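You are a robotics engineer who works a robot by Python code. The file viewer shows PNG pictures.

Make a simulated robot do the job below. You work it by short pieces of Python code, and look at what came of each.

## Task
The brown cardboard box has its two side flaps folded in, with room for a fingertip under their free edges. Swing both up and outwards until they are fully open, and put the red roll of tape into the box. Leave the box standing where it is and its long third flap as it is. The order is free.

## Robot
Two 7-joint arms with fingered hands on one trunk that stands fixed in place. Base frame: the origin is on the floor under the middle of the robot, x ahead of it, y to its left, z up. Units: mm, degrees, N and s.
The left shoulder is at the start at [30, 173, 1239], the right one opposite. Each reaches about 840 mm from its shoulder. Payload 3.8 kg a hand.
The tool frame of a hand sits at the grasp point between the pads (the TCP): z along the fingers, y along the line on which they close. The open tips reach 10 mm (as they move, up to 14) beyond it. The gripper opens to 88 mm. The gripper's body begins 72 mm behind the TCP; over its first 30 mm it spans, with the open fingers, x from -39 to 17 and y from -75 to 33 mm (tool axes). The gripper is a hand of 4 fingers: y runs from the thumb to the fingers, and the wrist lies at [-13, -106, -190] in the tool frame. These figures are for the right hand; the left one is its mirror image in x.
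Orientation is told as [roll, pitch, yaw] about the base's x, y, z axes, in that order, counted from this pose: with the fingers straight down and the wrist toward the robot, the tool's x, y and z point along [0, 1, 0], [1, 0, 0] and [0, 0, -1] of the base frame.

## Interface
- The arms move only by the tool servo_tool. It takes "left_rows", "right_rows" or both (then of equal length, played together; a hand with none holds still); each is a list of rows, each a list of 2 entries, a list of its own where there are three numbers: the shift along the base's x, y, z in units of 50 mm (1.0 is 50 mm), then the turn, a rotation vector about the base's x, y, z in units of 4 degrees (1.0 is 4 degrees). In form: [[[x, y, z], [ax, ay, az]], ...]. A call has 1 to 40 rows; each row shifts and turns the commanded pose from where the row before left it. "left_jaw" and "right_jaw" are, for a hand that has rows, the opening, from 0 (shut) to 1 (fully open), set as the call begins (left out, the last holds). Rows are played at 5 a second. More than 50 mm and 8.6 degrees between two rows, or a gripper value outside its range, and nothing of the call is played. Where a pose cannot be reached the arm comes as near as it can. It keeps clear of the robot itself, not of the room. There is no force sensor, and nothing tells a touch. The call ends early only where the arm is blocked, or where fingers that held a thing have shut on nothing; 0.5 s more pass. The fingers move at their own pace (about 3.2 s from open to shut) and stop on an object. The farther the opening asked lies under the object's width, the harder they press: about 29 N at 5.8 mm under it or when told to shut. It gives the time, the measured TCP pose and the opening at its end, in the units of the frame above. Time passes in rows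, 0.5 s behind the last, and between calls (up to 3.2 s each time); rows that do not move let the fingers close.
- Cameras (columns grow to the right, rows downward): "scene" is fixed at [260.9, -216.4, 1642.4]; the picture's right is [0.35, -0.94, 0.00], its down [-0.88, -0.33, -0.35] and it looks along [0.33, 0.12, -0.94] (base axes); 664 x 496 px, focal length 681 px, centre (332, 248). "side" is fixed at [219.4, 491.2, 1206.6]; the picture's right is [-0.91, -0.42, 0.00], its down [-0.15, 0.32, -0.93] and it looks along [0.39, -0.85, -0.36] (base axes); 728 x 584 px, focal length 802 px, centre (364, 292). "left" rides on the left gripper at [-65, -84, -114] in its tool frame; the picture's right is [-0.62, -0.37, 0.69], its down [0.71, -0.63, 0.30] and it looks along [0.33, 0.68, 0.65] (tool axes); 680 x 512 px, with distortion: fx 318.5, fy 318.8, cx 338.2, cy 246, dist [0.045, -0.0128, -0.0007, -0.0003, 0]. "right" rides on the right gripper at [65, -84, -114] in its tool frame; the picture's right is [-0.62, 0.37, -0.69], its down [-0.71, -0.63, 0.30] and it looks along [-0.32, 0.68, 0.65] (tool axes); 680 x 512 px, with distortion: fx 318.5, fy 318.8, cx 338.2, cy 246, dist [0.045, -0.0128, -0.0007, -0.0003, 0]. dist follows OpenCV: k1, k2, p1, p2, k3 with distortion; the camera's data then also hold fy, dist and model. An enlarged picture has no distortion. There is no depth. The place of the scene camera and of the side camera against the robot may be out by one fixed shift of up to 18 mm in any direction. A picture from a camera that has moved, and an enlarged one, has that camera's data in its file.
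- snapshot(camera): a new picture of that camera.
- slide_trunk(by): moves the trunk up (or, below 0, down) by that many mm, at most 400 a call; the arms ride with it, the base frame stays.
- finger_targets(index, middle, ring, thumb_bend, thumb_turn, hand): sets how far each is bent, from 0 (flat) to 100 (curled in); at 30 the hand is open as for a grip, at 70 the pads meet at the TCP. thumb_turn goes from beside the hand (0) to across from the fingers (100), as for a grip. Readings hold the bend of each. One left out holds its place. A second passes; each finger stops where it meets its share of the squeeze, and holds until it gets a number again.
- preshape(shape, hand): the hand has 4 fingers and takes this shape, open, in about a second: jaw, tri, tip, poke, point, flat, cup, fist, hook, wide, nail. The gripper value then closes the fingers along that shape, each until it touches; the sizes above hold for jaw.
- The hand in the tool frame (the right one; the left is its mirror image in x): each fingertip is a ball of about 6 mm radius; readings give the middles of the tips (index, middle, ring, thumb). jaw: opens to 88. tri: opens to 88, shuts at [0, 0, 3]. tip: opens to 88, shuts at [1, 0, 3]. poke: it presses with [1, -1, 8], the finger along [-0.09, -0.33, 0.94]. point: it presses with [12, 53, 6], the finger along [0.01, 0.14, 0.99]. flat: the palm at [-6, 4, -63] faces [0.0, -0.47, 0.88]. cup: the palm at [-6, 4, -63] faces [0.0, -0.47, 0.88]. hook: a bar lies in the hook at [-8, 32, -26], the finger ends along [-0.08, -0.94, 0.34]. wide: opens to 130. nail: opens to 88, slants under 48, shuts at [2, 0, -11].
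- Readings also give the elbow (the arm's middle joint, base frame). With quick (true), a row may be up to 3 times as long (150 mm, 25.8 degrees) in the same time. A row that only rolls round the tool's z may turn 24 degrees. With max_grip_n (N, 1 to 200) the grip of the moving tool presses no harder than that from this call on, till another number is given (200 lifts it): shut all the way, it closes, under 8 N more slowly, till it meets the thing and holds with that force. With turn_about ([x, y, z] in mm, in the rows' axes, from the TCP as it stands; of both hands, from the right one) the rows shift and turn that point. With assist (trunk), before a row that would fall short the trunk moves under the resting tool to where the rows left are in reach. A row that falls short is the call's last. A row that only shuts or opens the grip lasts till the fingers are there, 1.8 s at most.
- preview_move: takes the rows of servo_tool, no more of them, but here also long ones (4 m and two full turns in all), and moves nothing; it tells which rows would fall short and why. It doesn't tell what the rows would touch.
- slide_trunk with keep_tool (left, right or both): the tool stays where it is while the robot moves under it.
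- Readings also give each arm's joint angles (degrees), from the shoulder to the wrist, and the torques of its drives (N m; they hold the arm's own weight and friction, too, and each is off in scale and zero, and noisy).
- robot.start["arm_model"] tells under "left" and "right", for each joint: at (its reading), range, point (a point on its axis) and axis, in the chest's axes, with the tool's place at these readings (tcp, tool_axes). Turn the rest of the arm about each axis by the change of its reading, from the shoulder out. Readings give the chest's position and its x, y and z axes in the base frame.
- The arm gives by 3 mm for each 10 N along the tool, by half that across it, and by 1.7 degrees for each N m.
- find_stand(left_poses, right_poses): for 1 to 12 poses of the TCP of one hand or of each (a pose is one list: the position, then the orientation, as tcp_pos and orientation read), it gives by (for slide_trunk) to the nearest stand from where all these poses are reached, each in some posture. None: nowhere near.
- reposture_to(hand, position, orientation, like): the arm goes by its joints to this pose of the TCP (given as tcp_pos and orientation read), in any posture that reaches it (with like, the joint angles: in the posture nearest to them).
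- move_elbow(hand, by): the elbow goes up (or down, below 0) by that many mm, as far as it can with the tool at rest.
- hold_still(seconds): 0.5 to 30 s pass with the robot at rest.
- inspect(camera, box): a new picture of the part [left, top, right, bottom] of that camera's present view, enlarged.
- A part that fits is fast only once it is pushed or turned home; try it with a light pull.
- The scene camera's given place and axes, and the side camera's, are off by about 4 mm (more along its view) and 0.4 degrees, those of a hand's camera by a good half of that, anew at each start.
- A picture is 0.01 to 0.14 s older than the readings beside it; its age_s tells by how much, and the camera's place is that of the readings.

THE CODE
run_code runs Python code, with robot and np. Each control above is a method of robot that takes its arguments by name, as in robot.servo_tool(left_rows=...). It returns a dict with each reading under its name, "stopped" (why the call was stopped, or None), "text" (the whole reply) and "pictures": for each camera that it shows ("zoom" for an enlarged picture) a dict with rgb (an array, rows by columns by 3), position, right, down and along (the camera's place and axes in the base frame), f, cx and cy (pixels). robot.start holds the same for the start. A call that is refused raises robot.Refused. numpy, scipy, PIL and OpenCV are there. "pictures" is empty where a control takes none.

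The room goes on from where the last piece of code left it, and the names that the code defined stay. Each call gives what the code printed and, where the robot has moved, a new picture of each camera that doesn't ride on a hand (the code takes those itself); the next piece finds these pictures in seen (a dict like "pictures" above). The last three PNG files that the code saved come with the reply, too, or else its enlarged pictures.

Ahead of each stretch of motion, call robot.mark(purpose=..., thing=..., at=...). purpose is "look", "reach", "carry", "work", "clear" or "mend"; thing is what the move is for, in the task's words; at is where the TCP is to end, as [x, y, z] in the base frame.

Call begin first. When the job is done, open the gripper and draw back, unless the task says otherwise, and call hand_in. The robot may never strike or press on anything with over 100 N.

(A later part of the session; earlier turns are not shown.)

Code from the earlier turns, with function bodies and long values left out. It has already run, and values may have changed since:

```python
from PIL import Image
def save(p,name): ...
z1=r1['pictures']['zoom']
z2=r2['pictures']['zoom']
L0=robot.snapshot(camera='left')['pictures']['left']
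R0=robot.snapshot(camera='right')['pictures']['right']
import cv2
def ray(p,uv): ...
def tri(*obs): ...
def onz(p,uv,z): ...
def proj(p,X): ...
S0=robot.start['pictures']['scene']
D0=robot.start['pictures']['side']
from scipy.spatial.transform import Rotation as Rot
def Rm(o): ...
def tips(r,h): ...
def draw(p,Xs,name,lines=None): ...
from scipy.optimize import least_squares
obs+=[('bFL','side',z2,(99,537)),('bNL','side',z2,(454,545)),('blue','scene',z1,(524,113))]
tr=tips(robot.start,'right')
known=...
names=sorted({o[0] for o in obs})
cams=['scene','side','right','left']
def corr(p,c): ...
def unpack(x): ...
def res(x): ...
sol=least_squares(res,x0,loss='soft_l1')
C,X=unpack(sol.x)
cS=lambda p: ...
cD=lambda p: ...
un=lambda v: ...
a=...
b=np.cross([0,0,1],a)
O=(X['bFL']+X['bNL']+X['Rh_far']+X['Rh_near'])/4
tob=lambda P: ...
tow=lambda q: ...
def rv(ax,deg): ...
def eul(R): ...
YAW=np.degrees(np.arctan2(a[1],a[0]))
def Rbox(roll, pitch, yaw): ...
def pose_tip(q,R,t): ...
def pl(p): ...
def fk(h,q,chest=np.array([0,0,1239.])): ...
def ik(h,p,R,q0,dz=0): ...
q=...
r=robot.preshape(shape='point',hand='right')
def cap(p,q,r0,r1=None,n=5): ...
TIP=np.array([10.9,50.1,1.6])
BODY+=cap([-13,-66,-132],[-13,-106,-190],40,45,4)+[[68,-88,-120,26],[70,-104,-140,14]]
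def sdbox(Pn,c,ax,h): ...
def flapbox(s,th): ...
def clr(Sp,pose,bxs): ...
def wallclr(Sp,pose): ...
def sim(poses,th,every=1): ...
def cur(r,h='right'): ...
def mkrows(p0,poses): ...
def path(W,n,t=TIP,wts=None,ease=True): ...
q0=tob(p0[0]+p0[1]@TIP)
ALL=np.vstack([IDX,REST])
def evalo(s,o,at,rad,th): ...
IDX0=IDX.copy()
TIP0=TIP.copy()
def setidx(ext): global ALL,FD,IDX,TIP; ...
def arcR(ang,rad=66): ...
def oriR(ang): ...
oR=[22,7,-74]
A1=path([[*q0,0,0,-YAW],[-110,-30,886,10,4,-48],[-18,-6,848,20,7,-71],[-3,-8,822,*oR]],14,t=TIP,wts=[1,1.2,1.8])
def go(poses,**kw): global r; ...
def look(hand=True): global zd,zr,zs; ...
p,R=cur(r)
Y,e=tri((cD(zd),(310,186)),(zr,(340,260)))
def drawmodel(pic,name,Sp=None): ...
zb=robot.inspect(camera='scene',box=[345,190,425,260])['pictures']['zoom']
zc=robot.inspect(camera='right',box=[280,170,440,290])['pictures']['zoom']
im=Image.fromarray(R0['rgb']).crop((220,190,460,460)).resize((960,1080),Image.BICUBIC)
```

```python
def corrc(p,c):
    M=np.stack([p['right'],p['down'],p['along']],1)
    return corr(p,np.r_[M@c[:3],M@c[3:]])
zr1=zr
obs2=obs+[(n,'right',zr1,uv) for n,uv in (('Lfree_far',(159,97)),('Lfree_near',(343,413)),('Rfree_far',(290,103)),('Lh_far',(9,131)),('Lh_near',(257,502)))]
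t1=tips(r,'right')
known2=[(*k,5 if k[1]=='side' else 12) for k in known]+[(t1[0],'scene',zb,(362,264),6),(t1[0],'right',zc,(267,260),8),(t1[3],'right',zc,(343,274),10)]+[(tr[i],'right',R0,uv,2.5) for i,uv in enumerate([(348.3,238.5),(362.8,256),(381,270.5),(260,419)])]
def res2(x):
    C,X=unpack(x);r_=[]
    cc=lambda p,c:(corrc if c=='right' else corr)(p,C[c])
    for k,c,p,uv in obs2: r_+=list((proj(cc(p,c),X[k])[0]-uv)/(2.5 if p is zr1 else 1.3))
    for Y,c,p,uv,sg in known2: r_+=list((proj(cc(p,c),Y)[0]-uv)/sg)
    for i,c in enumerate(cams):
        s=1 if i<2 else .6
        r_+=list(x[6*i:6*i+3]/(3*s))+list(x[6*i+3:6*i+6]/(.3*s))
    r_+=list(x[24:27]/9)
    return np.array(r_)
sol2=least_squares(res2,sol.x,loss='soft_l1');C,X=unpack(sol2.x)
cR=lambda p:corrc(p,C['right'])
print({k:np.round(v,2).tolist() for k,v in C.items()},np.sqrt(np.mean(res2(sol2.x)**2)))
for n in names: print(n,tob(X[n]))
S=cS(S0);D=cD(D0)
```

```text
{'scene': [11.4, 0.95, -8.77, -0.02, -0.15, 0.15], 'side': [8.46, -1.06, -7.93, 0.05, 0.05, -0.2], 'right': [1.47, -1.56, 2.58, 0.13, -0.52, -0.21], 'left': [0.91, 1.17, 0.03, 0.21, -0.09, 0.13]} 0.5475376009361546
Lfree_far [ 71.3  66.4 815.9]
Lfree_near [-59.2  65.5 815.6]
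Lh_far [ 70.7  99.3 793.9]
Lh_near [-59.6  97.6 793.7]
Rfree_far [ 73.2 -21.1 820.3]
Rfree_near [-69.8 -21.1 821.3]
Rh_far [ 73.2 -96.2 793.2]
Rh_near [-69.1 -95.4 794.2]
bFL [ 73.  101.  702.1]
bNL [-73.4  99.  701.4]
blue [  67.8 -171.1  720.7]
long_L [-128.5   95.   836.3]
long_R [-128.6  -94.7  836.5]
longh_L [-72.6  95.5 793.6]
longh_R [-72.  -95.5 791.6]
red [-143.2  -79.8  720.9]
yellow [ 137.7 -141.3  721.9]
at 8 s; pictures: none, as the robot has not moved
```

```python
O=O+a*0.8+b*1.9
HR=np.array([0,-97.5,792.5]);HL=np.array([5,96.5,792.5])
TIP=np.array(r['right_fingertips'][0]);IDX=IDX0.copy();IDX[:,:3]+=np.outer((IDX0[:,2]+69)/70.6,TIP-TIP0)
REST=np.array(BODY+cap([14.6,25.8,-23],[13,10,-22],6.5,9,4)+cap([13,10,-22],[9.6,-16.7,-42],8,11)+cap([9.6,-16.7,-42],[3,-33,-80],11.5,14)
  +sum([cap([x0,22,-70],[x1,15,-26],8,9)+cap([x1,15,-26],[x2,-7,-31],9,9)+cap([x2,-7,-31],[x2,-8,-49],8,6) for x0,x1,x2 in((-10,-10,-9),(-30,-26,-22))],[]))
ALL=np.vstack([IDX,REST])
q1=tob(tips(r,'right'))[0]
B1=path([[*q1,*oR],[-3,-15,807,*oR],[-3,-23,798,*oR],[-3,-31.5,793.5,*oR]],6,t=TIP)
B2=[pose_tip(arcR(g),Rbox(*oriR(g)),TIP) for g in (4,9,15,21,27,33,39,45,51,56)]
sim(B1+B2,{'R':20,'L':34})
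go(B1)
robot.mark(purpose='work',thing='right side flap of the box',at=[float(v) for v in pose_tip(arcR(174),Rbox(*oriR(174)),TIP)[0]])
go(B2);look()
```

```text
0 [ -3.2 -10.3 816.8] {'R': 20, 'L': 34} idx-flaps 5 rest-R 36 rest-L 16 long 41 walls 41 room 227
1 [ -3.  -12.9 810.8] {'R': 20, 'L': 34} idx-flaps 6 rest-R 31 rest-L 11 long 37 walls 36 room 224
2 [ -3.  -17.  804.1] {'R': 20, 'L': 34} idx-flaps 6 rest-R 25 rest-L 6 long 31 walls 30 room 221
3 [ -3.  -22.7 798.2] {'R': 20, 'L': 34} idx-flaps 5 rest-R 19 rest-L 7 long 27 walls 25 room 215
4 [ -3.  -28.2 794.9] {'R': 20, 'L': 34} idx-flaps 4 rest-R 13 rest-L 9 long 24 walls 22 room 210
5 [ -3.  -31.5 793.5] {'R': 20, 'L': 34} idx-flaps 2 rest-R 10 rest-L 10 long 23 walls 21 room 207
6 [ -3.  -31.7 797.1] {'R': 21, 'L': 34} idx-flaps 1 rest-R 10 rest-L 13 long 26 walls 24 room 207
7 [ -3.  -32.3 802.8] {'R': 24, 'L': 34} idx-flaps 0 rest-R 11 rest-L 17 long 30 walls 29 room 206
8 [ -3.  -33.7 809.6] {'R': 29, 'L': 34} idx-flaps 1 rest-R 13 rest-L 22 long 36 walls 34 room 205
9 [ -3.  -35.9 816.2] {'R': 33, 'L': 34} idx-flaps 1 rest-R 14 rest-L 28 long 41 walls 40 room 203
10 [ -3.  -38.7 822.5] {'R': 38, 'L': 34} idx-flaps 1 rest-R 15 rest-L 34 long 46 walls 46 room 201
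11 [ -3.  -42.1 828.4] {'R': 43, 'L': 34} idx-flaps 1 rest-R 16 rest-L 41 long 50 walls 52 room 197
12 [ -3.  -46.2 834. ] {'R': 48, 'L': 34} idx-flaps 1 rest-R 17 rest-L 48 long 55 walls 57 room 194
13 [ -3.  -50.8 839.2] {'R': 53, 'L': 34} idx-flaps 1 rest-R 18 rest-L 55 long 59 walls 58 room 189
14 [ -3.  -56.  843.8] {'R': 58, 'L': 34} idx-flaps 0 rest-R 17 rest-L 63 long 63 walls 58 room 185
15 [ -3.  -60.6 847.2] {'R': 63, 'L': 34} idx-flaps 0 rest-R 17 rest-L 70 long 66 walls 59 room 180
stopped None t 9.8 err [-2.4  2.4 -0.9] [-0.2  0.  -0.1] tips(box) [ -4.4 -28.4 792.7]
q [-23.9, 68.4, -18.6, 88.1, 98.3, -51.6, -46.7] tq [-4.39, -21.11, 0.57, -2.63, -0.35, -0.72, 0.1] bend [29.0, 100.0, 100.0, 99.0, 88.0] w 0.1 chest [0.1, -0.6, 1058.9] elbow [319.0, -95.2, 1182.0]
stopped None t 12.3 err [ 0.9 -1.8  0.8] [-0.4  0.  -0.3] tips(box) [ -3.1 -62.7 848.2]
q [-21.6, 58.5, -18.5, 91.2, 97.4, -48.9, -56.4] tq [-4.43, -19.39, 1.01, -3.18, -0.3, -0.6, 0.08] bend [29.0, 100.0, 100.0, 99.0, 88.0] w 0.1 chest [0.2, -0.6, 1058.9] elbow [305.6, -131.6, 1222.4]
at 12 s; pictures: scene, side, zs.png, zd.png, zr.png
```

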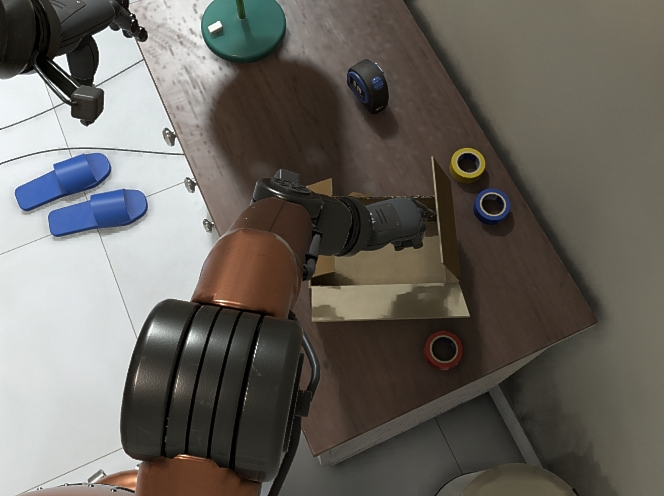

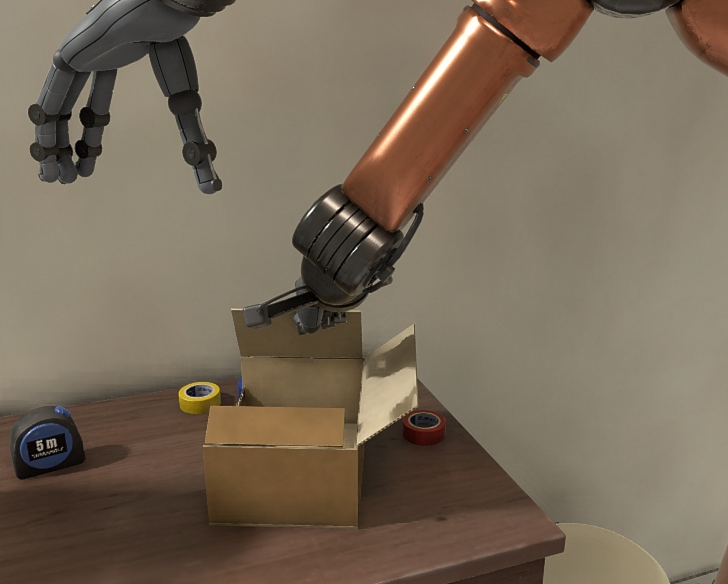

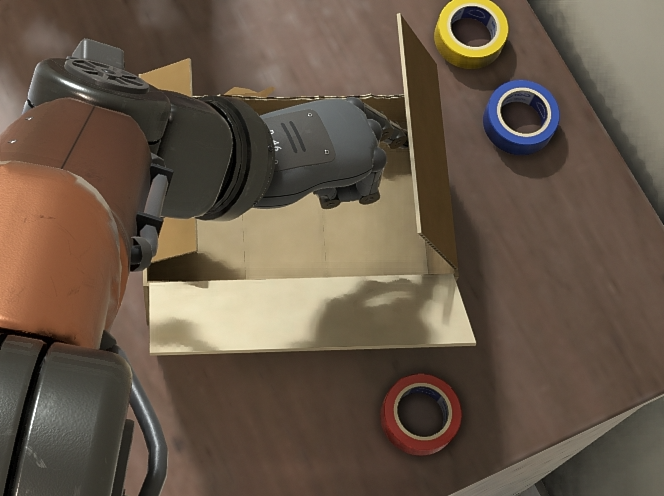

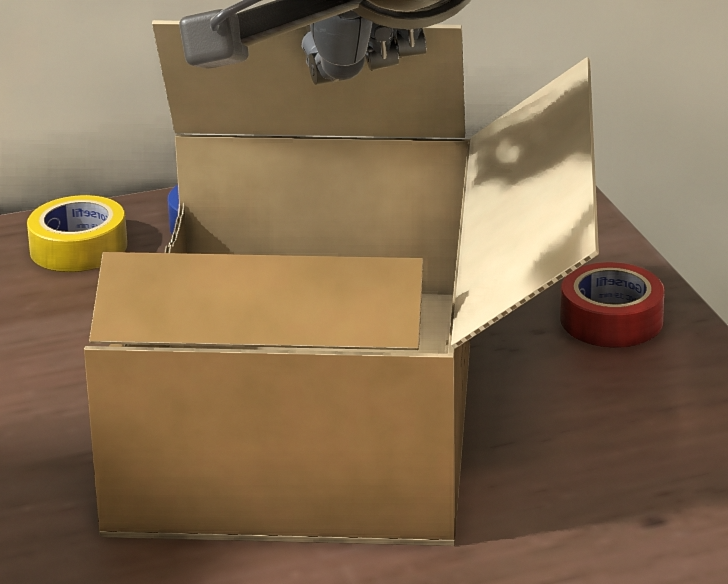

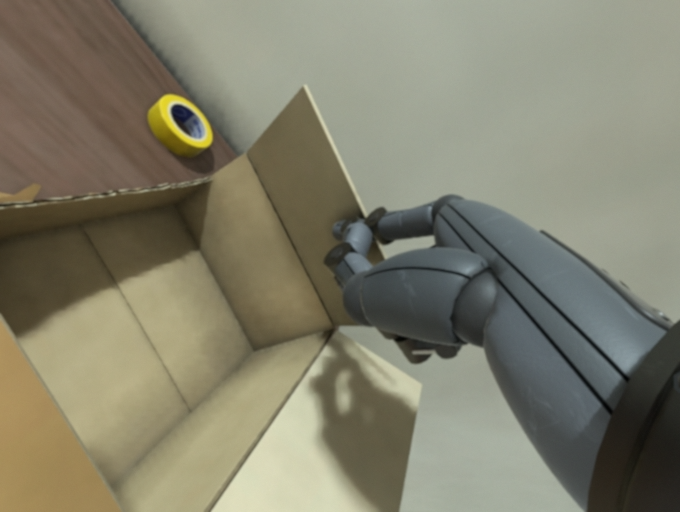

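```python
B3=[pose_tip(arcR(g,65.5),Rbox(*oriR(g)),TIP) for g in (62,68,75,82,89,96,103,110,117,124,130,134)]
go(B3);look()
```

```text
stopped None t 15.2 err [0.7 0.5 0.7] [ 0.3 -0.1  0.3] tips(box) [  -2.  -142.5  840.3]
q [-1.7, 48.8, -13.7, 89.3, 96.9, -22.7, -92.1] tq [-3.9, -19.25, 2.75, -3.56, -0.14, -0.14, 0.05] bend [29.0, 100.0, 100.0, 99.0, 88.0] w 0.1 chest [0.1, -0.6, 1058.9] elbow [296.4, -236.0, 1233.4]
at 15 s; pictures: scene, side, zs.png, zd.png, zr.png
```

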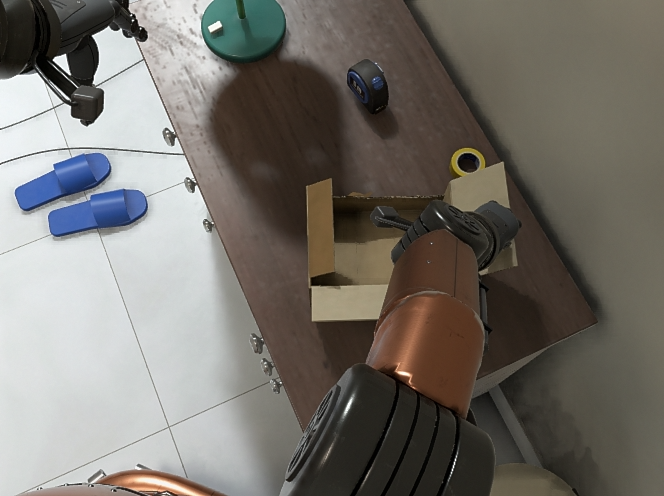

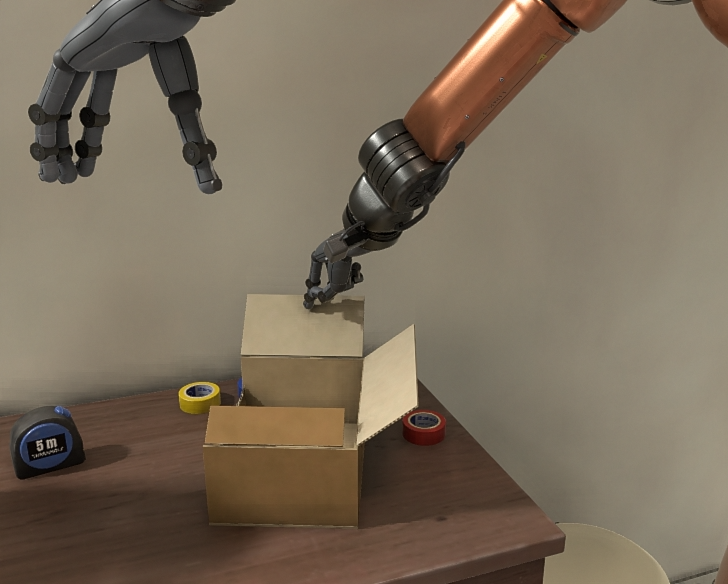

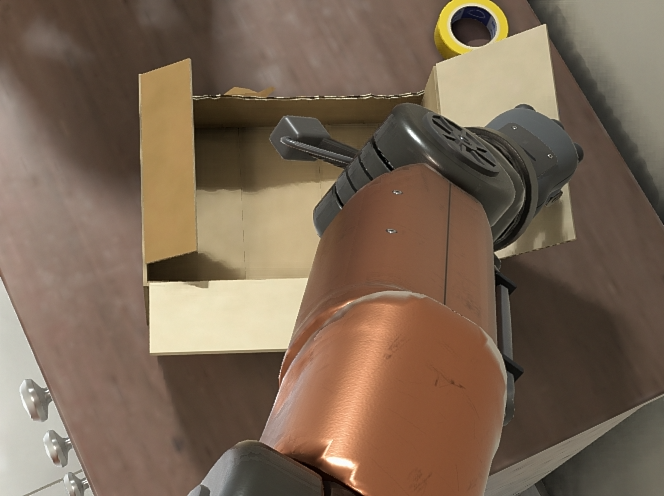

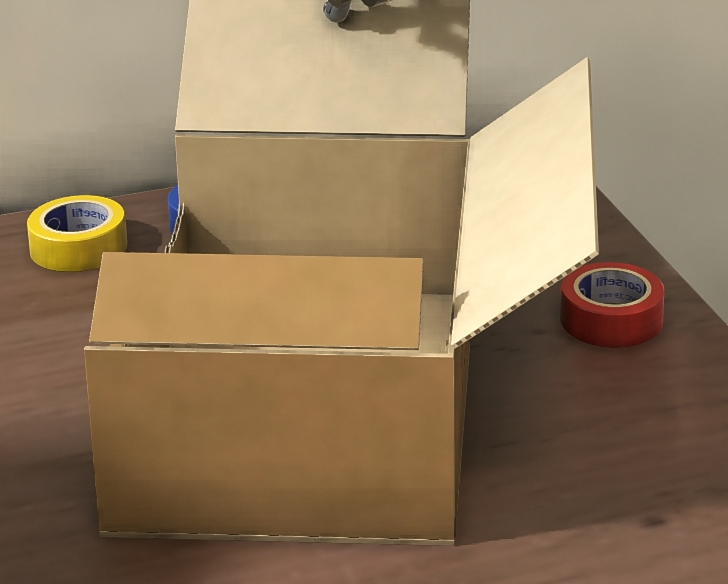

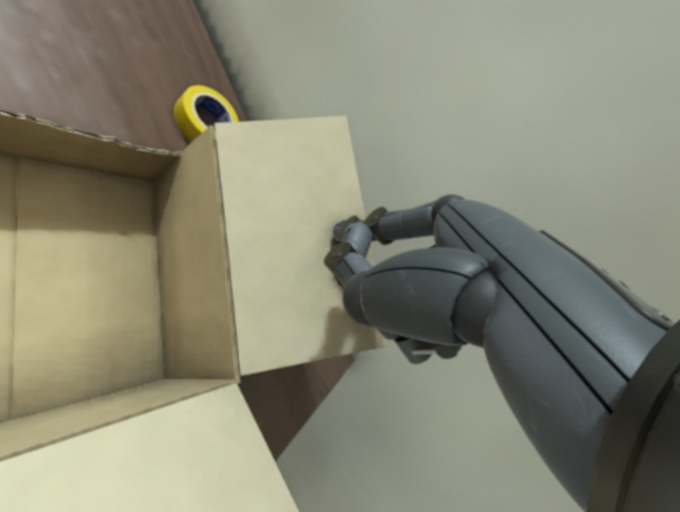

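```python
def shift(pic,ref,c,h=22,m=30):
    g=lambda p:cv2.GaussianBlur(cv2.cvtColor(p['rgb'],cv2.COLOR_RGB2GRAY).astype(np.float32),(0,0),1)
    A_,B_=g(ref),g(pic);x,y=c
    T=A_[y-h:y+h,x-h:x+h];y0=max(0,y-h-m);x0=max(0,x-h-m);W=B_[y0:y+h+m,x0:x+h+m]
    M=cv2.matchTemplate(W,T,cv2.TM_CCOEFF_NORMED);_,v,_,l=cv2.minMaxLoc(M)
    return (l[0]+x0-(x-h),l[1]+y0-(y-h),round(v,2))
def boxshift(): print('side px (0.37mm)',[shift(zd,z2,c) for c in((99,534),(454,541),(87,350),(595,253),(588,62))],'scene px (0.65mm)',[shift(zs,z1,c) for c in((150,352),(141,76),(474,344))])
def flapang(s,pic,uv,aa):
    H=HR if s=='R' else HL;L=80 if s=='R' else 39.3;sg=1 if s=='R' else -1
    g=np.arange(0,270,.5);Q=np.stack([np.full_like(g,aa),H[1]+sg*L*np.cos(np.radians(g)),H[2]+L*np.sin(np.radians(g))],1)
    e=np.linalg.norm(proj(pic,tow(Q))-uv,axis=1);return g[e.argmin()],round(e.min(),1)
print(flapang('R',cS(zs),(546,25),72),flapang('R',D,(247,294),72))
B4=[pose_tip(arcR(g,65.5),Rbox(*oriR(g)),TIP) for g in (138,144,150,156,161,164)]
go(B4);look();boxshift()
```

```text
(np.float64(140.5), np.float64(1.8)) (np.float64(136.5), np.float64(0.3))
stopped None t 17.6 err [ 2.5  1.6 -1.1] [-0.1  0.1 -0. ] tips(box) [  -0.1 -159.9  809.4]
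q [10.9, 51.3, -3.7, 83.3, 105.8, -18.2, -116.0] tq [-4.27, -21.79, 3.37, -3.4, -0.15, 0.29, 0.12] bend [29.0, 100.0, 100.0, 99.0, 88.0] w 0.1 chest [0.1, -0.7, 1058.9] elbow [298.7, -282.6, 1202.6]
side px (0.37mm) [(1, 0, 0.91), (0, 0, 0.99), (0, 0, 0.99), (1, 0, 0.99), (0, 0, 0.99)] scene px (0.65mm) [(0, 0, 1.0), (0, 0, 1.0), (-30, 0, 0.68)]
at 18 s; pictures: scene, side, zs.png, zd.png, zr.png
```

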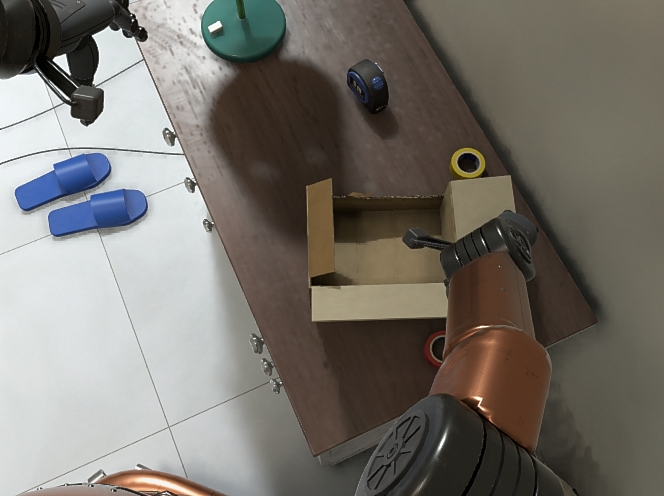

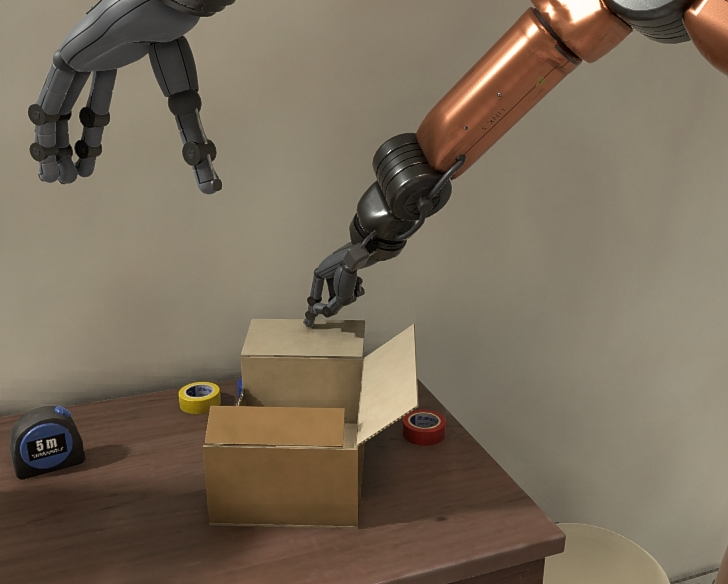

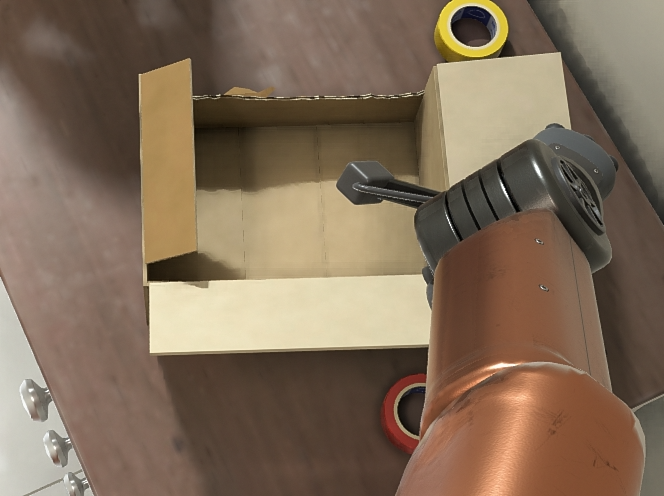

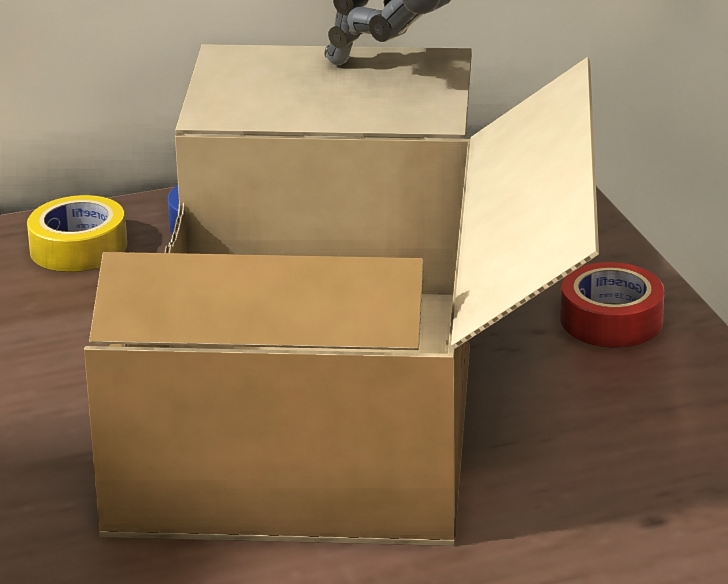

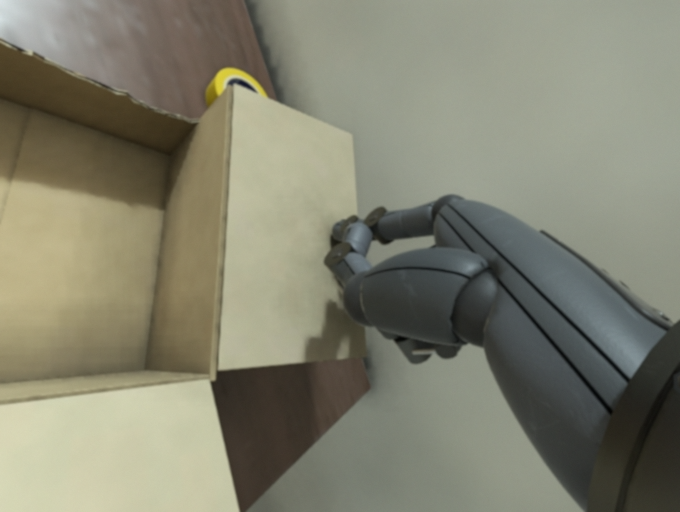

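```python
print(flapang('R',cS(zs),(561,53),72),flapang('R',cD(zd),(202,44),72))
B5=[pose_tip(np.array(arcR(g,65))+[2,0,0],Rbox(*oriR(g)),TIP) for g in (169,174,178,180)]
go(B5);look(False);boxshift()
```

```text
(np.float64(170.0), np.float64(3.3)) (np.float64(170.0), np.float64(0.3))
stopped None t 18.9 err [-1.  -2.   0.1] [ 0.3 -0.  -0.3] tips(box) [  -2.8 -164.2  792.6]
q [16.2, 52.8, 0.7, 81.7, 107.9, -16.5, -123.6] tq [-4.37, -21.37, 4.01, -3.1, -0.16, 0.4, 0.17] bend [29.0, 100.0, 100.0, 99.0, 88.0] w 0.1 chest [0.1, -0.8, 1058.9] elbow [294.1, -301.1, 1191.3]
side px (0.37mm) [(1, 0, 0.91), (0, 0, 0.99), (0, 0, 0.99), (1, 0, 0.99), (0, 0, 0.99)] scene px (0.65mm) [(0, 0, 1.0), (0, 0, 1.0), (-10, 0, 0.87)]
at 19 s; pictures: scene, side, zs.png, zd.png
```

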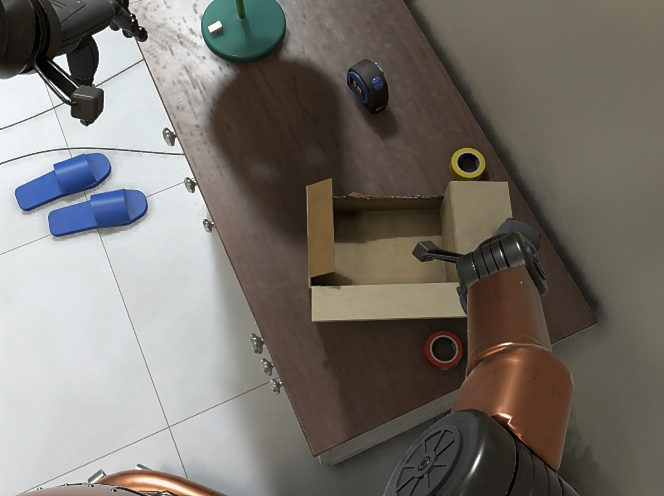

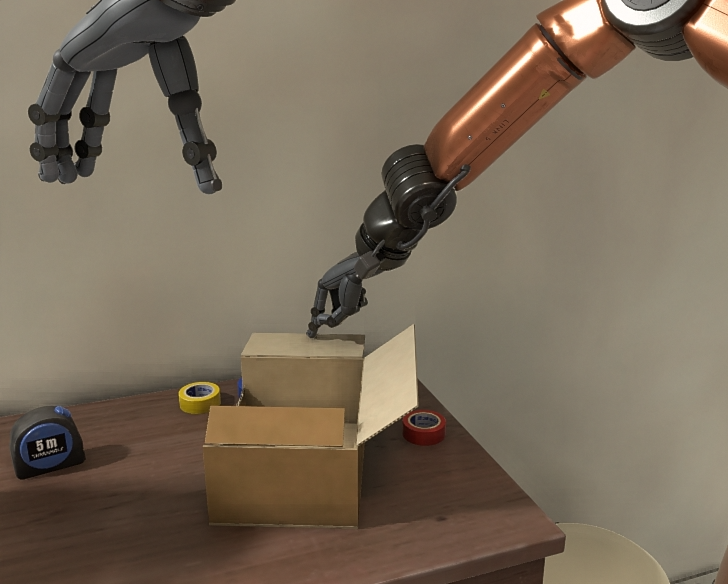

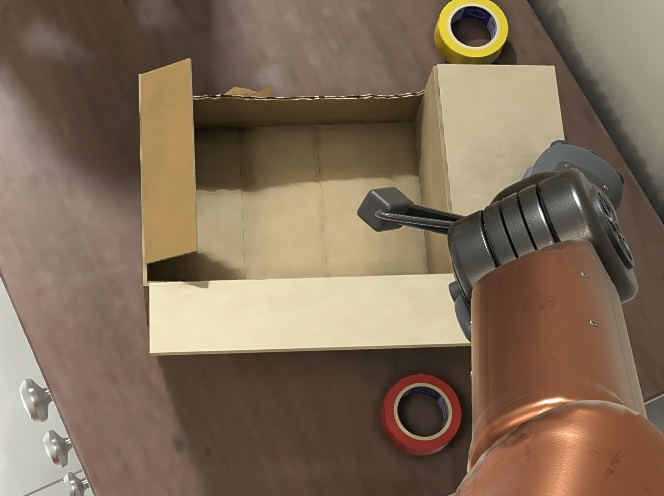

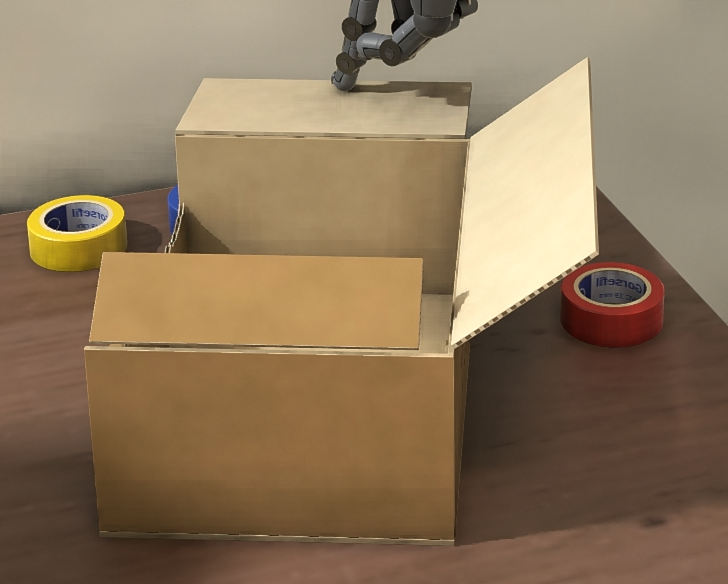

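```python
print(flapang('R',cD(zd),(204,78),72))
B6=[pose_tip(np.array(arcR(g,65))+[1,0,0],Rbox(*oriR(g)),TIP) for g in (184,189,192,194)]
go(B6);look(False);boxshift()
```

```text
(np.float64(184.5), np.float64(0.5))
stopped None t 20.2 err [-0.5 -0.3  0.6] [-0.4  0.   0.2] tips(box) [  -1.5 -161.8  777.8]
q [14.7, 54.9, -2.0, 81.2, 105.0, -14.7, -119.8] tq [-4.63, -21.19, 3.51, -3.25, -0.19, 0.35, 0.16] bend [29.0, 100.0, 100.0, 99.0, 88.0] w 0.1 chest [-0.0, -0.8, 1059.0] elbow [303.7, -296.1, 1181.9]
side px (0.37mm) [(0, 0, 0.93), (1, 0, 0.99), (0, 0, 0.99), (1, 0, 0.99), (0, 0, 0.99)] scene px (0.65mm) [(0, 0, 1.0), (0, 0, 1.0), (-26, 0, 0.86)]
at 20 s; pictures: scene, side, zs.png, zd.png
```

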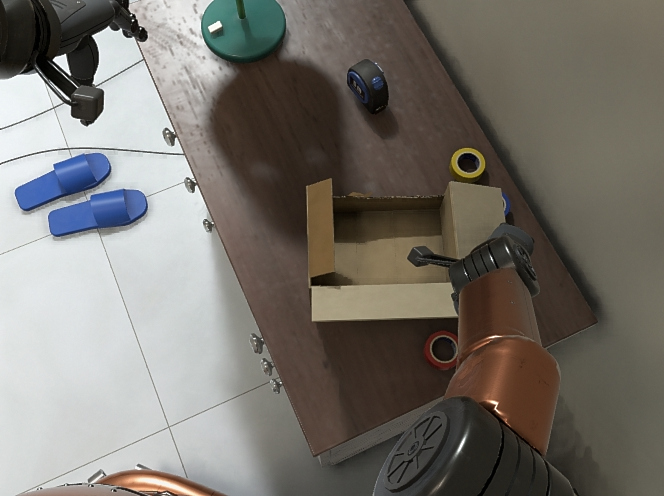

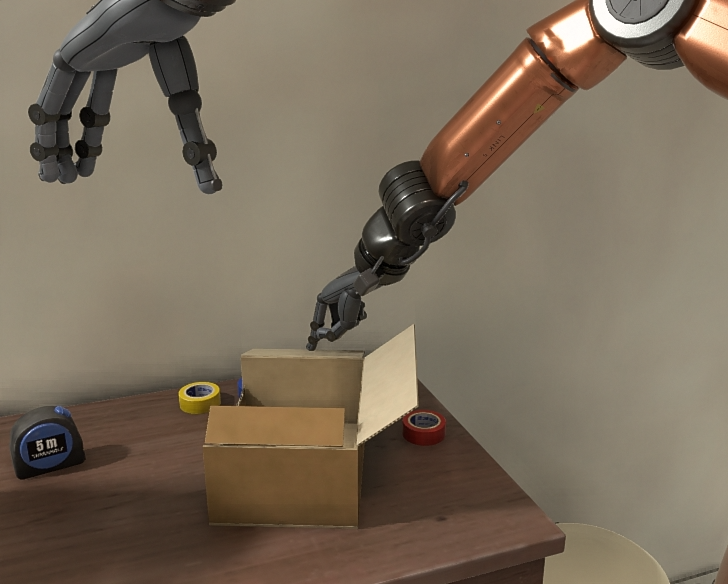

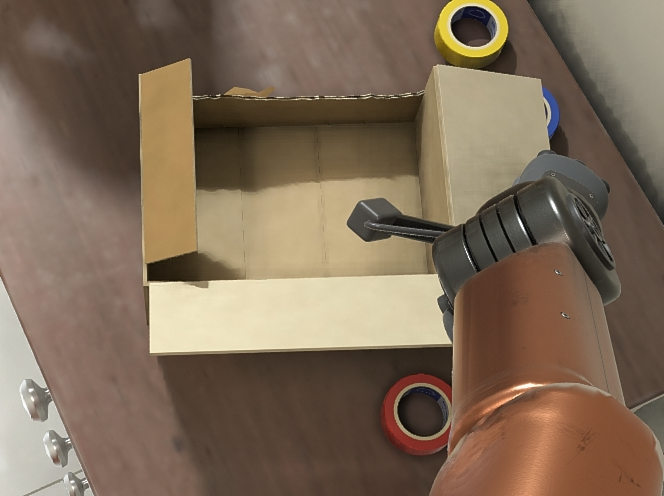

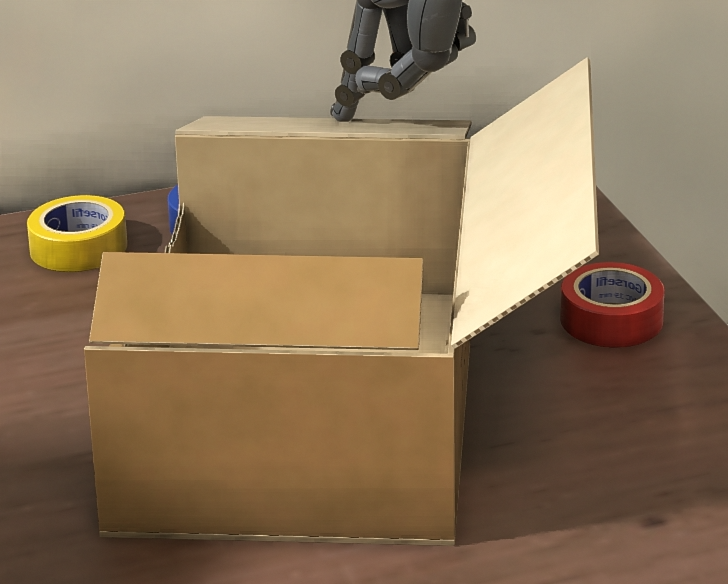

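```python
q2=tob(tips(r,'right'))[0];oE=oriR(194)
oL=[-32,8,46]
def arcL(ang,rad=27): return [5,HL[1]-rad*np.cos(np.radians(ang)),HL[2]+rad*np.sin(np.radians(ang))]
def oriL(ang):
    s=np.clip((ang-50)/130,0,1);return list(np.array(oL)*(1-s)+np.array([-6,12,30])*s)
C1=path([[*q2,*oE],[0,-156,818,0,6,-30],[2,-125,850,-5,7,-18],[4,-30,850,-21,8,22],[5,42,816,*oL]],20,t=TIP,wts=[1.4,1.1,1,1])
C2=path([[5,42,816,*oL],[5,56,802,*oL],[5,69.5,793,*oL]],5,t=TIP)
C3=[pose_tip(arcL(g),Rbox(*oriL(g)),TIP) for g in np.arange(6,187,9)]
sim(C1+C2+C3,{'R':170,'L':34})
print(robot.preview_move(right_rows=mkrows(cur(r),C1+C2+C3[1::2]))['text'])
q=np.array(r['right_joint angles'])
for p in (C1+C2+C3)[::3]:
    q,e=ik('right',*p,q,-180);print(q,round(e,1))
```

```text
0 [  -1.4 -161.7  781.3] {'R': 197, 'L': 34} idx-flaps 0 rest-R 16 rest-L 115 long 40 walls 33 room 81
1 [  -1.2 -161.5  786.8] {'R': 197, 'L': 34} idx-flaps 6 rest-R 21 rest-L 120 long 43 walls 36 room 80
2 [  -1.  -160.8  794.3] {'R': 197, 'L': 34} idx-flaps 12 rest-R 29 rest-L 127 long 49 walls 40 room 80
3 [  -0.6 -159.4  803.4] {'R': 197, 'L': 34} idx-flaps 21 rest-R 38 rest-L 136 long 56 walls 45 room 79
4 [  -0.2 -157.2  813.6] {'R': 197, 'L': 34} idx-flaps 30 rest-R 48 rest-L 146 long 63 walls 53 room 79
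5 [   0.4 -153.   825.2] {'R': 197, 'L': 34} idx-flaps 40 rest-R 59 rest-L 159 long 72 walls 57 room 79
6 [   1.1 -142.6  839.8] {'R': 197, 'L': 34} idx-flaps 51 rest-R 71 rest-L 174 long 81 walls 58 room 83
7 [   1.9 -128.   849.6] {'R': 197, 'L': 34} idx-flaps 56 rest-R 78 rest-L 183 long 86 walls 57 room 89
8 [   2.4 -112.4  850. ] {'R': 197, 'L': 34} idx-flaps 52 rest-R 77 rest-L 173 long 84 walls 52 room 96
9 [  2.9 -93.8 850. ] {'R': 197, 'L': 34} idx-flaps 50 rest-R 76 rest-L 162 long 81 walls 51 room 104
10 [  3.3 -73.3 850. ] {'R': 197, 'L': 34} idx-flaps 55 rest-R 72 rest-L 149 long 79 walls 55 room 98
11 [  3.6 -52.9 850. ] {'R': 197, 'L': 34} idx-flaps 66 rest-R 65 rest-L 134 long 78 walls 65 room 87
12 [  3.9 -34.1 850. ] {'R': 197, 'L': 34} idx-flaps 79 rest-R 62 rest-L 120 long 78 walls 63 room 79
13 [  4.2 -17.6 848.7] {'R': 197, 'L': 34} idx-flaps 82 rest-R 61 rest-L 107 long 77 walls 62 room 74
14 [  4.4  -2.8 843.8] {'R': 197, 'L': 34} idx-flaps 66 rest-R 60 rest-L 93 long 73 walls 60 room 71
15 [  4.6  10.4 837.2] {'R': 197, 'L': 34} idx-flaps 52 rest-R 57 rest-L 79 long 67 walls 57 room 70
16 [  4.8  21.6 830.3] {'R': 197, 'L': 34} idx-flaps 39 rest-R 57 rest-L 67 long 60 walls 56 room 70
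17 [  4.9  30.8 824. ] {'R': 197, 'L': 34} idx-flaps 28 rest-R 58 rest-L 56 long 55 walls 53 room 70
18 [  5.   37.7 819.1] {'R': 197, 'L': 34} idx-flaps 20 rest-R 61 rest-L 48 long 50 walls 49 room 71
19 [  5.  42. 816.] {'R': 197, 'L': 34} idx-flaps 15 rest-R 63 rest-L 43 long 48 walls 46 room 72
20 [  5.   45.  812.4] {'R': 197, 'L': 34} idx-flaps 12 rest-R 59 rest-L 39 long 45 walls 43 room 74
21 [  5.   51.  806.3] {'R': 197, 'L': 34} idx-flaps 8 rest-R 53 rest-L 31 long 39 walls 39 room 80
22 [  5.   58.4 800.1] {'R': 197, 'L': 34} idx-flaps 6 rest-R 47 rest-L 23 long 33 walls 32 room 87
23 [  5.   65.5 795.3] {'R': 197, 'L': 34} idx-flaps 4 rest-R 43 rest-L 16 long 28 walls 24 room 93
24 [  5.   69.5 793. ] {'R': 197, 'L': 34} idx-flaps 3 rest-R 41 rest-L 12 long 26 walls 20 room 97
25 [  5.   69.6 795.3] {'R': 197, 'L': 34} idx-flaps 1 rest-R 44 rest-L 11 long 28 walls 20 room 97
26 [  5.   70.4 799.5] {'R': 197, 'L': 38} idx-flaps 0 rest-R 48 rest-L 12 long 32 walls 20 room 98
27 [  5.   71.8 803.5] {'R': 197, 'L': 44} idx-flaps 0 rest-R 52 rest-L 13 long 36 walls 20 room 99
28 [  5.   73.9 807.2] {'R': 197, 'L': 50} idx-flaps 0 rest-R 56 rest-L 14 long 40 walls 20 room 101
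29 [  5.   76.4 810.6] {'R': 197, 'L': 59} idx-flaps 0 rest-R 60 rest-L 17 long 43 walls 20 room 103
30 [  5.   79.5 813.5] {'R': 197, 'L': 68} idx-flaps 0 rest-R 64 rest-L 19 long 46 walls 20 room 107
31 [  5.   83.  815.9] {'R': 197, 'L': 77} idx-flaps 0 rest-R 74 rest-L 20 long 49 walls 20 room 116
32 [  5.   86.8 817.7] {'R': 197, 'L': 86} idx-flaps 0 rest-R 84 rest-L 22 long 53 walls 20 room 125
33 [  5.   90.9 818.9] {'R': 197, 'L': 95} idx-flaps 0 rest-R 93 rest-L 24 long 55 walls 20 room 135
34 [  5.   95.1 819.5] {'R': 197, 'L': 104} idx-flaps 0 rest-R 102 rest-L 25 long 57 walls 20 room 145
35 [  5.   99.3 819.4] {'R': 197, 'L': 113} idx-flaps 0 rest-R 110 rest-L 27 long 59 walls 20 room 156
36 [  5.  103.5 818.6] {'R': 197, 'L': 122} idx-flaps 0 rest-R 118 rest-L 28 long 60 walls 20 room 166
37 [  5.  107.5 817.2] {'R': 197, 'L': 131} idx-flaps 0 rest-R 125 rest-L 29 long 59 walls 20 room 177
38 [  5.  111.2 815.1] {'R': 197, 'L': 140} idx-flaps 0 rest-R 132 rest-L 29 long 59 walls 19 room 188
39 [  5.  114.6 812.6] {'R': 197, 'L': 149} idx-flaps 0 rest-R 138 rest-L 29 long 57 walls 19 room 198
40 [  5.  117.5 809.5] {'R': 197, 'L': 158} idx-flaps 0 rest-R 144 rest-L 29 long 56 walls 19 room 208
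41 [  5.  119.9 806. ] {'R': 197, 'L': 167} idx-flaps 0 rest-R 150 rest-L 28 long 54 walls 19 room 218
42 [  5.  121.7 802.2] {'R': 197, 'L': 176} idx-flaps 0 rest-R 154 rest-L 26 long 52 walls 19 room 228
43 [  5.  122.9 798.1] {'R': 197, 'L': 185} idx-flaps 0 rest-R 157 rest-L 24 long 51 walls 19 room 237
44 [  5.  123.5 793.9] {'R': 197, 'L': 194} idx-flaps 0 rest-R 159 rest-L 21 long 49 walls 17 room 246
45 [  5.  123.4 789.7] {'R': 197, 'L': 203} idx-flaps 0 rest-R 158 rest-L 17 long 46 walls 15 room 248
Traceback (most recent call last):
  File "code24", line 11, in <module>
    print(robot.preview_move(right_rows=mkrows(cur(r),C1+C2+C3[1::2]))['text'])
                                        ~~~~~~^^^^^^^^^^^^^^^^^^^^^^^
  File "code11", line 40, in mkrows
    assert np.linalg.norm(d)<=1 and np.linalg.norm(w)<=2.14,(d,w)
           ^^^^^^^^^^^^^^^^^^^^^^^^^^^^^^^^^^^^^^^^^^^^^^^^
AssertionError: (array([-0.1,  0.2, -0. ]), array([0.8, 0.1, 2. ]))
at 20 s; pictures: none, as the robot has not moved
```

```python
def mkrows_(p0,poses):
    rows=[];pp,Rp=p0
    for p,R in poses:
        rows.append([[float(v) for v in (p-pp)/50],[float(v) for v in np.degrees(Rot.from_matrix(R@Rp.T).as_rotvec())/4]]);pp,Rp=p,R
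    return rows
oL=[-32,8,44]
C1=path([[*q2,*oE],[0,-156,818,0,6,-30],[2,-125,850,-5,7,-18],[4,-30,850,-21,8,22],[5,42,816,*oL]],20,t=TIP,wts=[1.4,1.1,1.2,1])
C2=path([[5,42,816,*oL],[5,56,802,*oL],[5,69.5,793,*oL]],5,t=TIP)
C3=[pose_tip(arcL(g),Rbox(*oriL(g)),TIP) for g in np.arange(6,187,9)]
pv=robot.preview_move(right_rows=mkrows_(cur(r),C1+C2+C3[1::2]));print(pv['text'])
q=np.array(r['right_joint angles'])
for p in (C1+C2+C3)[::3]:
    q,e=ik('right',*p,q,-180);print(q,round(e,1))
if 'every row is in reach' in pv['text']:
    robot.mark(purpose='reach',thing='left side flap of the box',at=[float(v) for v in C2[-1][0]])
    go(C1[:7]);look(False);boxshift()
```

```text
right hand would fall short: row 10, 11, 12, 13, 14, 15, 16, 17, 18, 19, 20 (row 10: joint 7 at its end (1 is at the shoulder); short by 7.0 mm and 5.0 degrees; another posture of the arm reaches the last pose; with assist the robot looks for a place from which the rows are in reach)
right fingertips at the last pose, as now bent (base frame): [[568.0, -42.0, 793.0], [559.0, -95.0, 849.0], [569.0, -104.0, 853.0], [555.0, -57.0, 822.0]]
[  16.2   54.6    0.4   80.5  106.9  -15.9 -123. ] 0.0
[  21.3   52.2    9.1   80.   112.9  -20.9 -135.4] 0.0
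[  31.3   50.8   26.7   77.8  124.3  -30.7 -160.4] 0.0
[  52.7   77.9   82.5   76.2   90.2  -63.2 -172. ] 12.4
[  55.5   79.1   81.8   86.4   90.   -56.9 -172. ] 64.2
[  55.8   76.7   73.7   94.1   90.   -43.  -172. ] 96.7
[  50.5   67.2   54.    99.4   90.   -16.6 -172. ] 111.6
[  46.    64.6   44.9   99.9   90.    -6.6 -172. ] 110.1
[  43.7   65.4   41.9   99.8   90.    -4.1 -172. ] 104.3
[  46.1   66.6   47.2  100.4   90.    -9.4 -172. ] 104.0
[  48.4   68.9   53.5  100.9   90.   -16.2 -172. ] 101.5
[  48.7   72.1   61.2   99.9   90.   -29.7 -172. ] 85.6
[  46.7   73.3   63.9   98.9   90.   -37.5 -172. ] 68.7
[  43.8   73.5   63.9   97.6   90.   -42.3 -172. ] 51.9
[  40.6   73.2   62.2   96.1   90.   -45.3 -172. ] 35.8
[  37.9   72.9   59.7   94.5   90.   -46.5 -172. ] 24.2
at 20 s; pictures: scene, side
```

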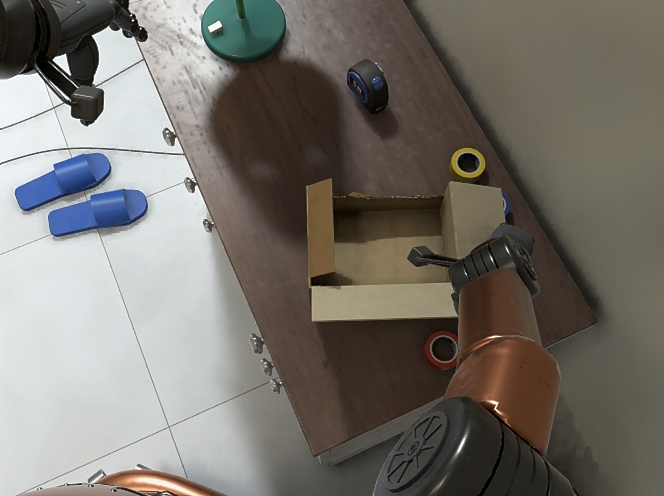

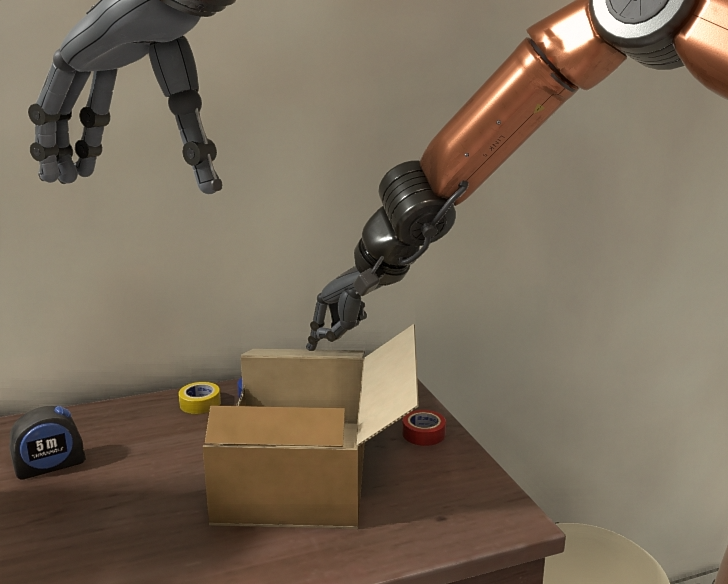

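```python
CH=np.array([0,0,1059.])
qa=np.array(r['right_joint angles'])
pu=pose_tip([0,-140,845],Rbox(2,3,-36),TIP)
qu,e=ik('right',*pu,qa,-180);print(qu,e)
pt=pose_tip([5,25,835],Rbox(*oL),TIP)
for seed in([25,55,10,85,10,55,-40],[35,55,25,85,0,55,-30],[15,55,0,85,20,55,-40]):
    qt,e=ik('right',*pt,np.array(seed,float),-180);print(qt,e)
qt,e=ik('right',*pt,np.array([25,55,10,85,10,55,-40.]),-180)
def boxori(R):
    return least_squares(lambda o:Rot.from_matrix(Rbox(*o)@R.T).as_rotvec(),[0,0,0]).x
for s in np.linspace(0,1,11):
    p,R,pp=fk('right',qu*(1-s)+qt*s,CH);print(tob(p+R@TIP),boxori(R),round(wallclr(ALL,(p,R))),pp[3])
```

```text
[  10.3   45.9   -1.9   88.2  105.3  -17.7 -116.6] 0.0038242077908289796
[ 24.5  79.7  22.7  30.5  12.3  80.6 -81.6] 0.059640745556004175
[ 27.3  81.3  35.5  30.5  -0.5  80.2 -78.1] 0.06461154032377045
[ 22.1  79.   12.8  30.5  22.1  81.4 -84.2] 0.056019647544455806
[   0. -140.  845.] [  2.   3. -36.] 104 [ 281.4 -285.7 1230.2]
[  57.3 -126.5  865.1] [ -3.1  -8.  -27.2] 92 [ 291.5 -287.  1213.3]
[ 100.9 -103.6  885.1] [ -6.3 -16.  -17.3] 90 [ 300.5 -288.4 1195.6]
[129.5 -75.3 902. ] [ -8.2 -21.3  -7. ] 96 [ 308.4 -289.8 1177.5]
[143.3 -45.4 913.1] [ -9.4 -24.3   3.3] 107 [ 315.  -291.2 1158.8]
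[143.5 -17.5 916.8] [-10.3 -25.2  13.3] 119 [ 320.4 -292.5 1139.7]
[132.    5.7 912.4] [-11.6 -24.   22.7] 107 [ 324.6 -293.7 1120.3]
[110.8  22.  900.4] [-13.8 -20.3  30.9] 94 [ 327.6 -294.8 1100.7]
[ 81.6  30.5 882.1] [-17.8 -13.8  37.6] 82 [ 329.3 -295.5 1081. ]
[ 45.9  31.2 859.4] [-23.9  -4.2  42.2] 70 [ 329.9 -296.  1061.2]
[  5.  25. 835.] [-32.   8.  44.] 59 [ 329.3 -296.2 1041.5]
at 20 s; pictures: none, as the robot has not moved
```

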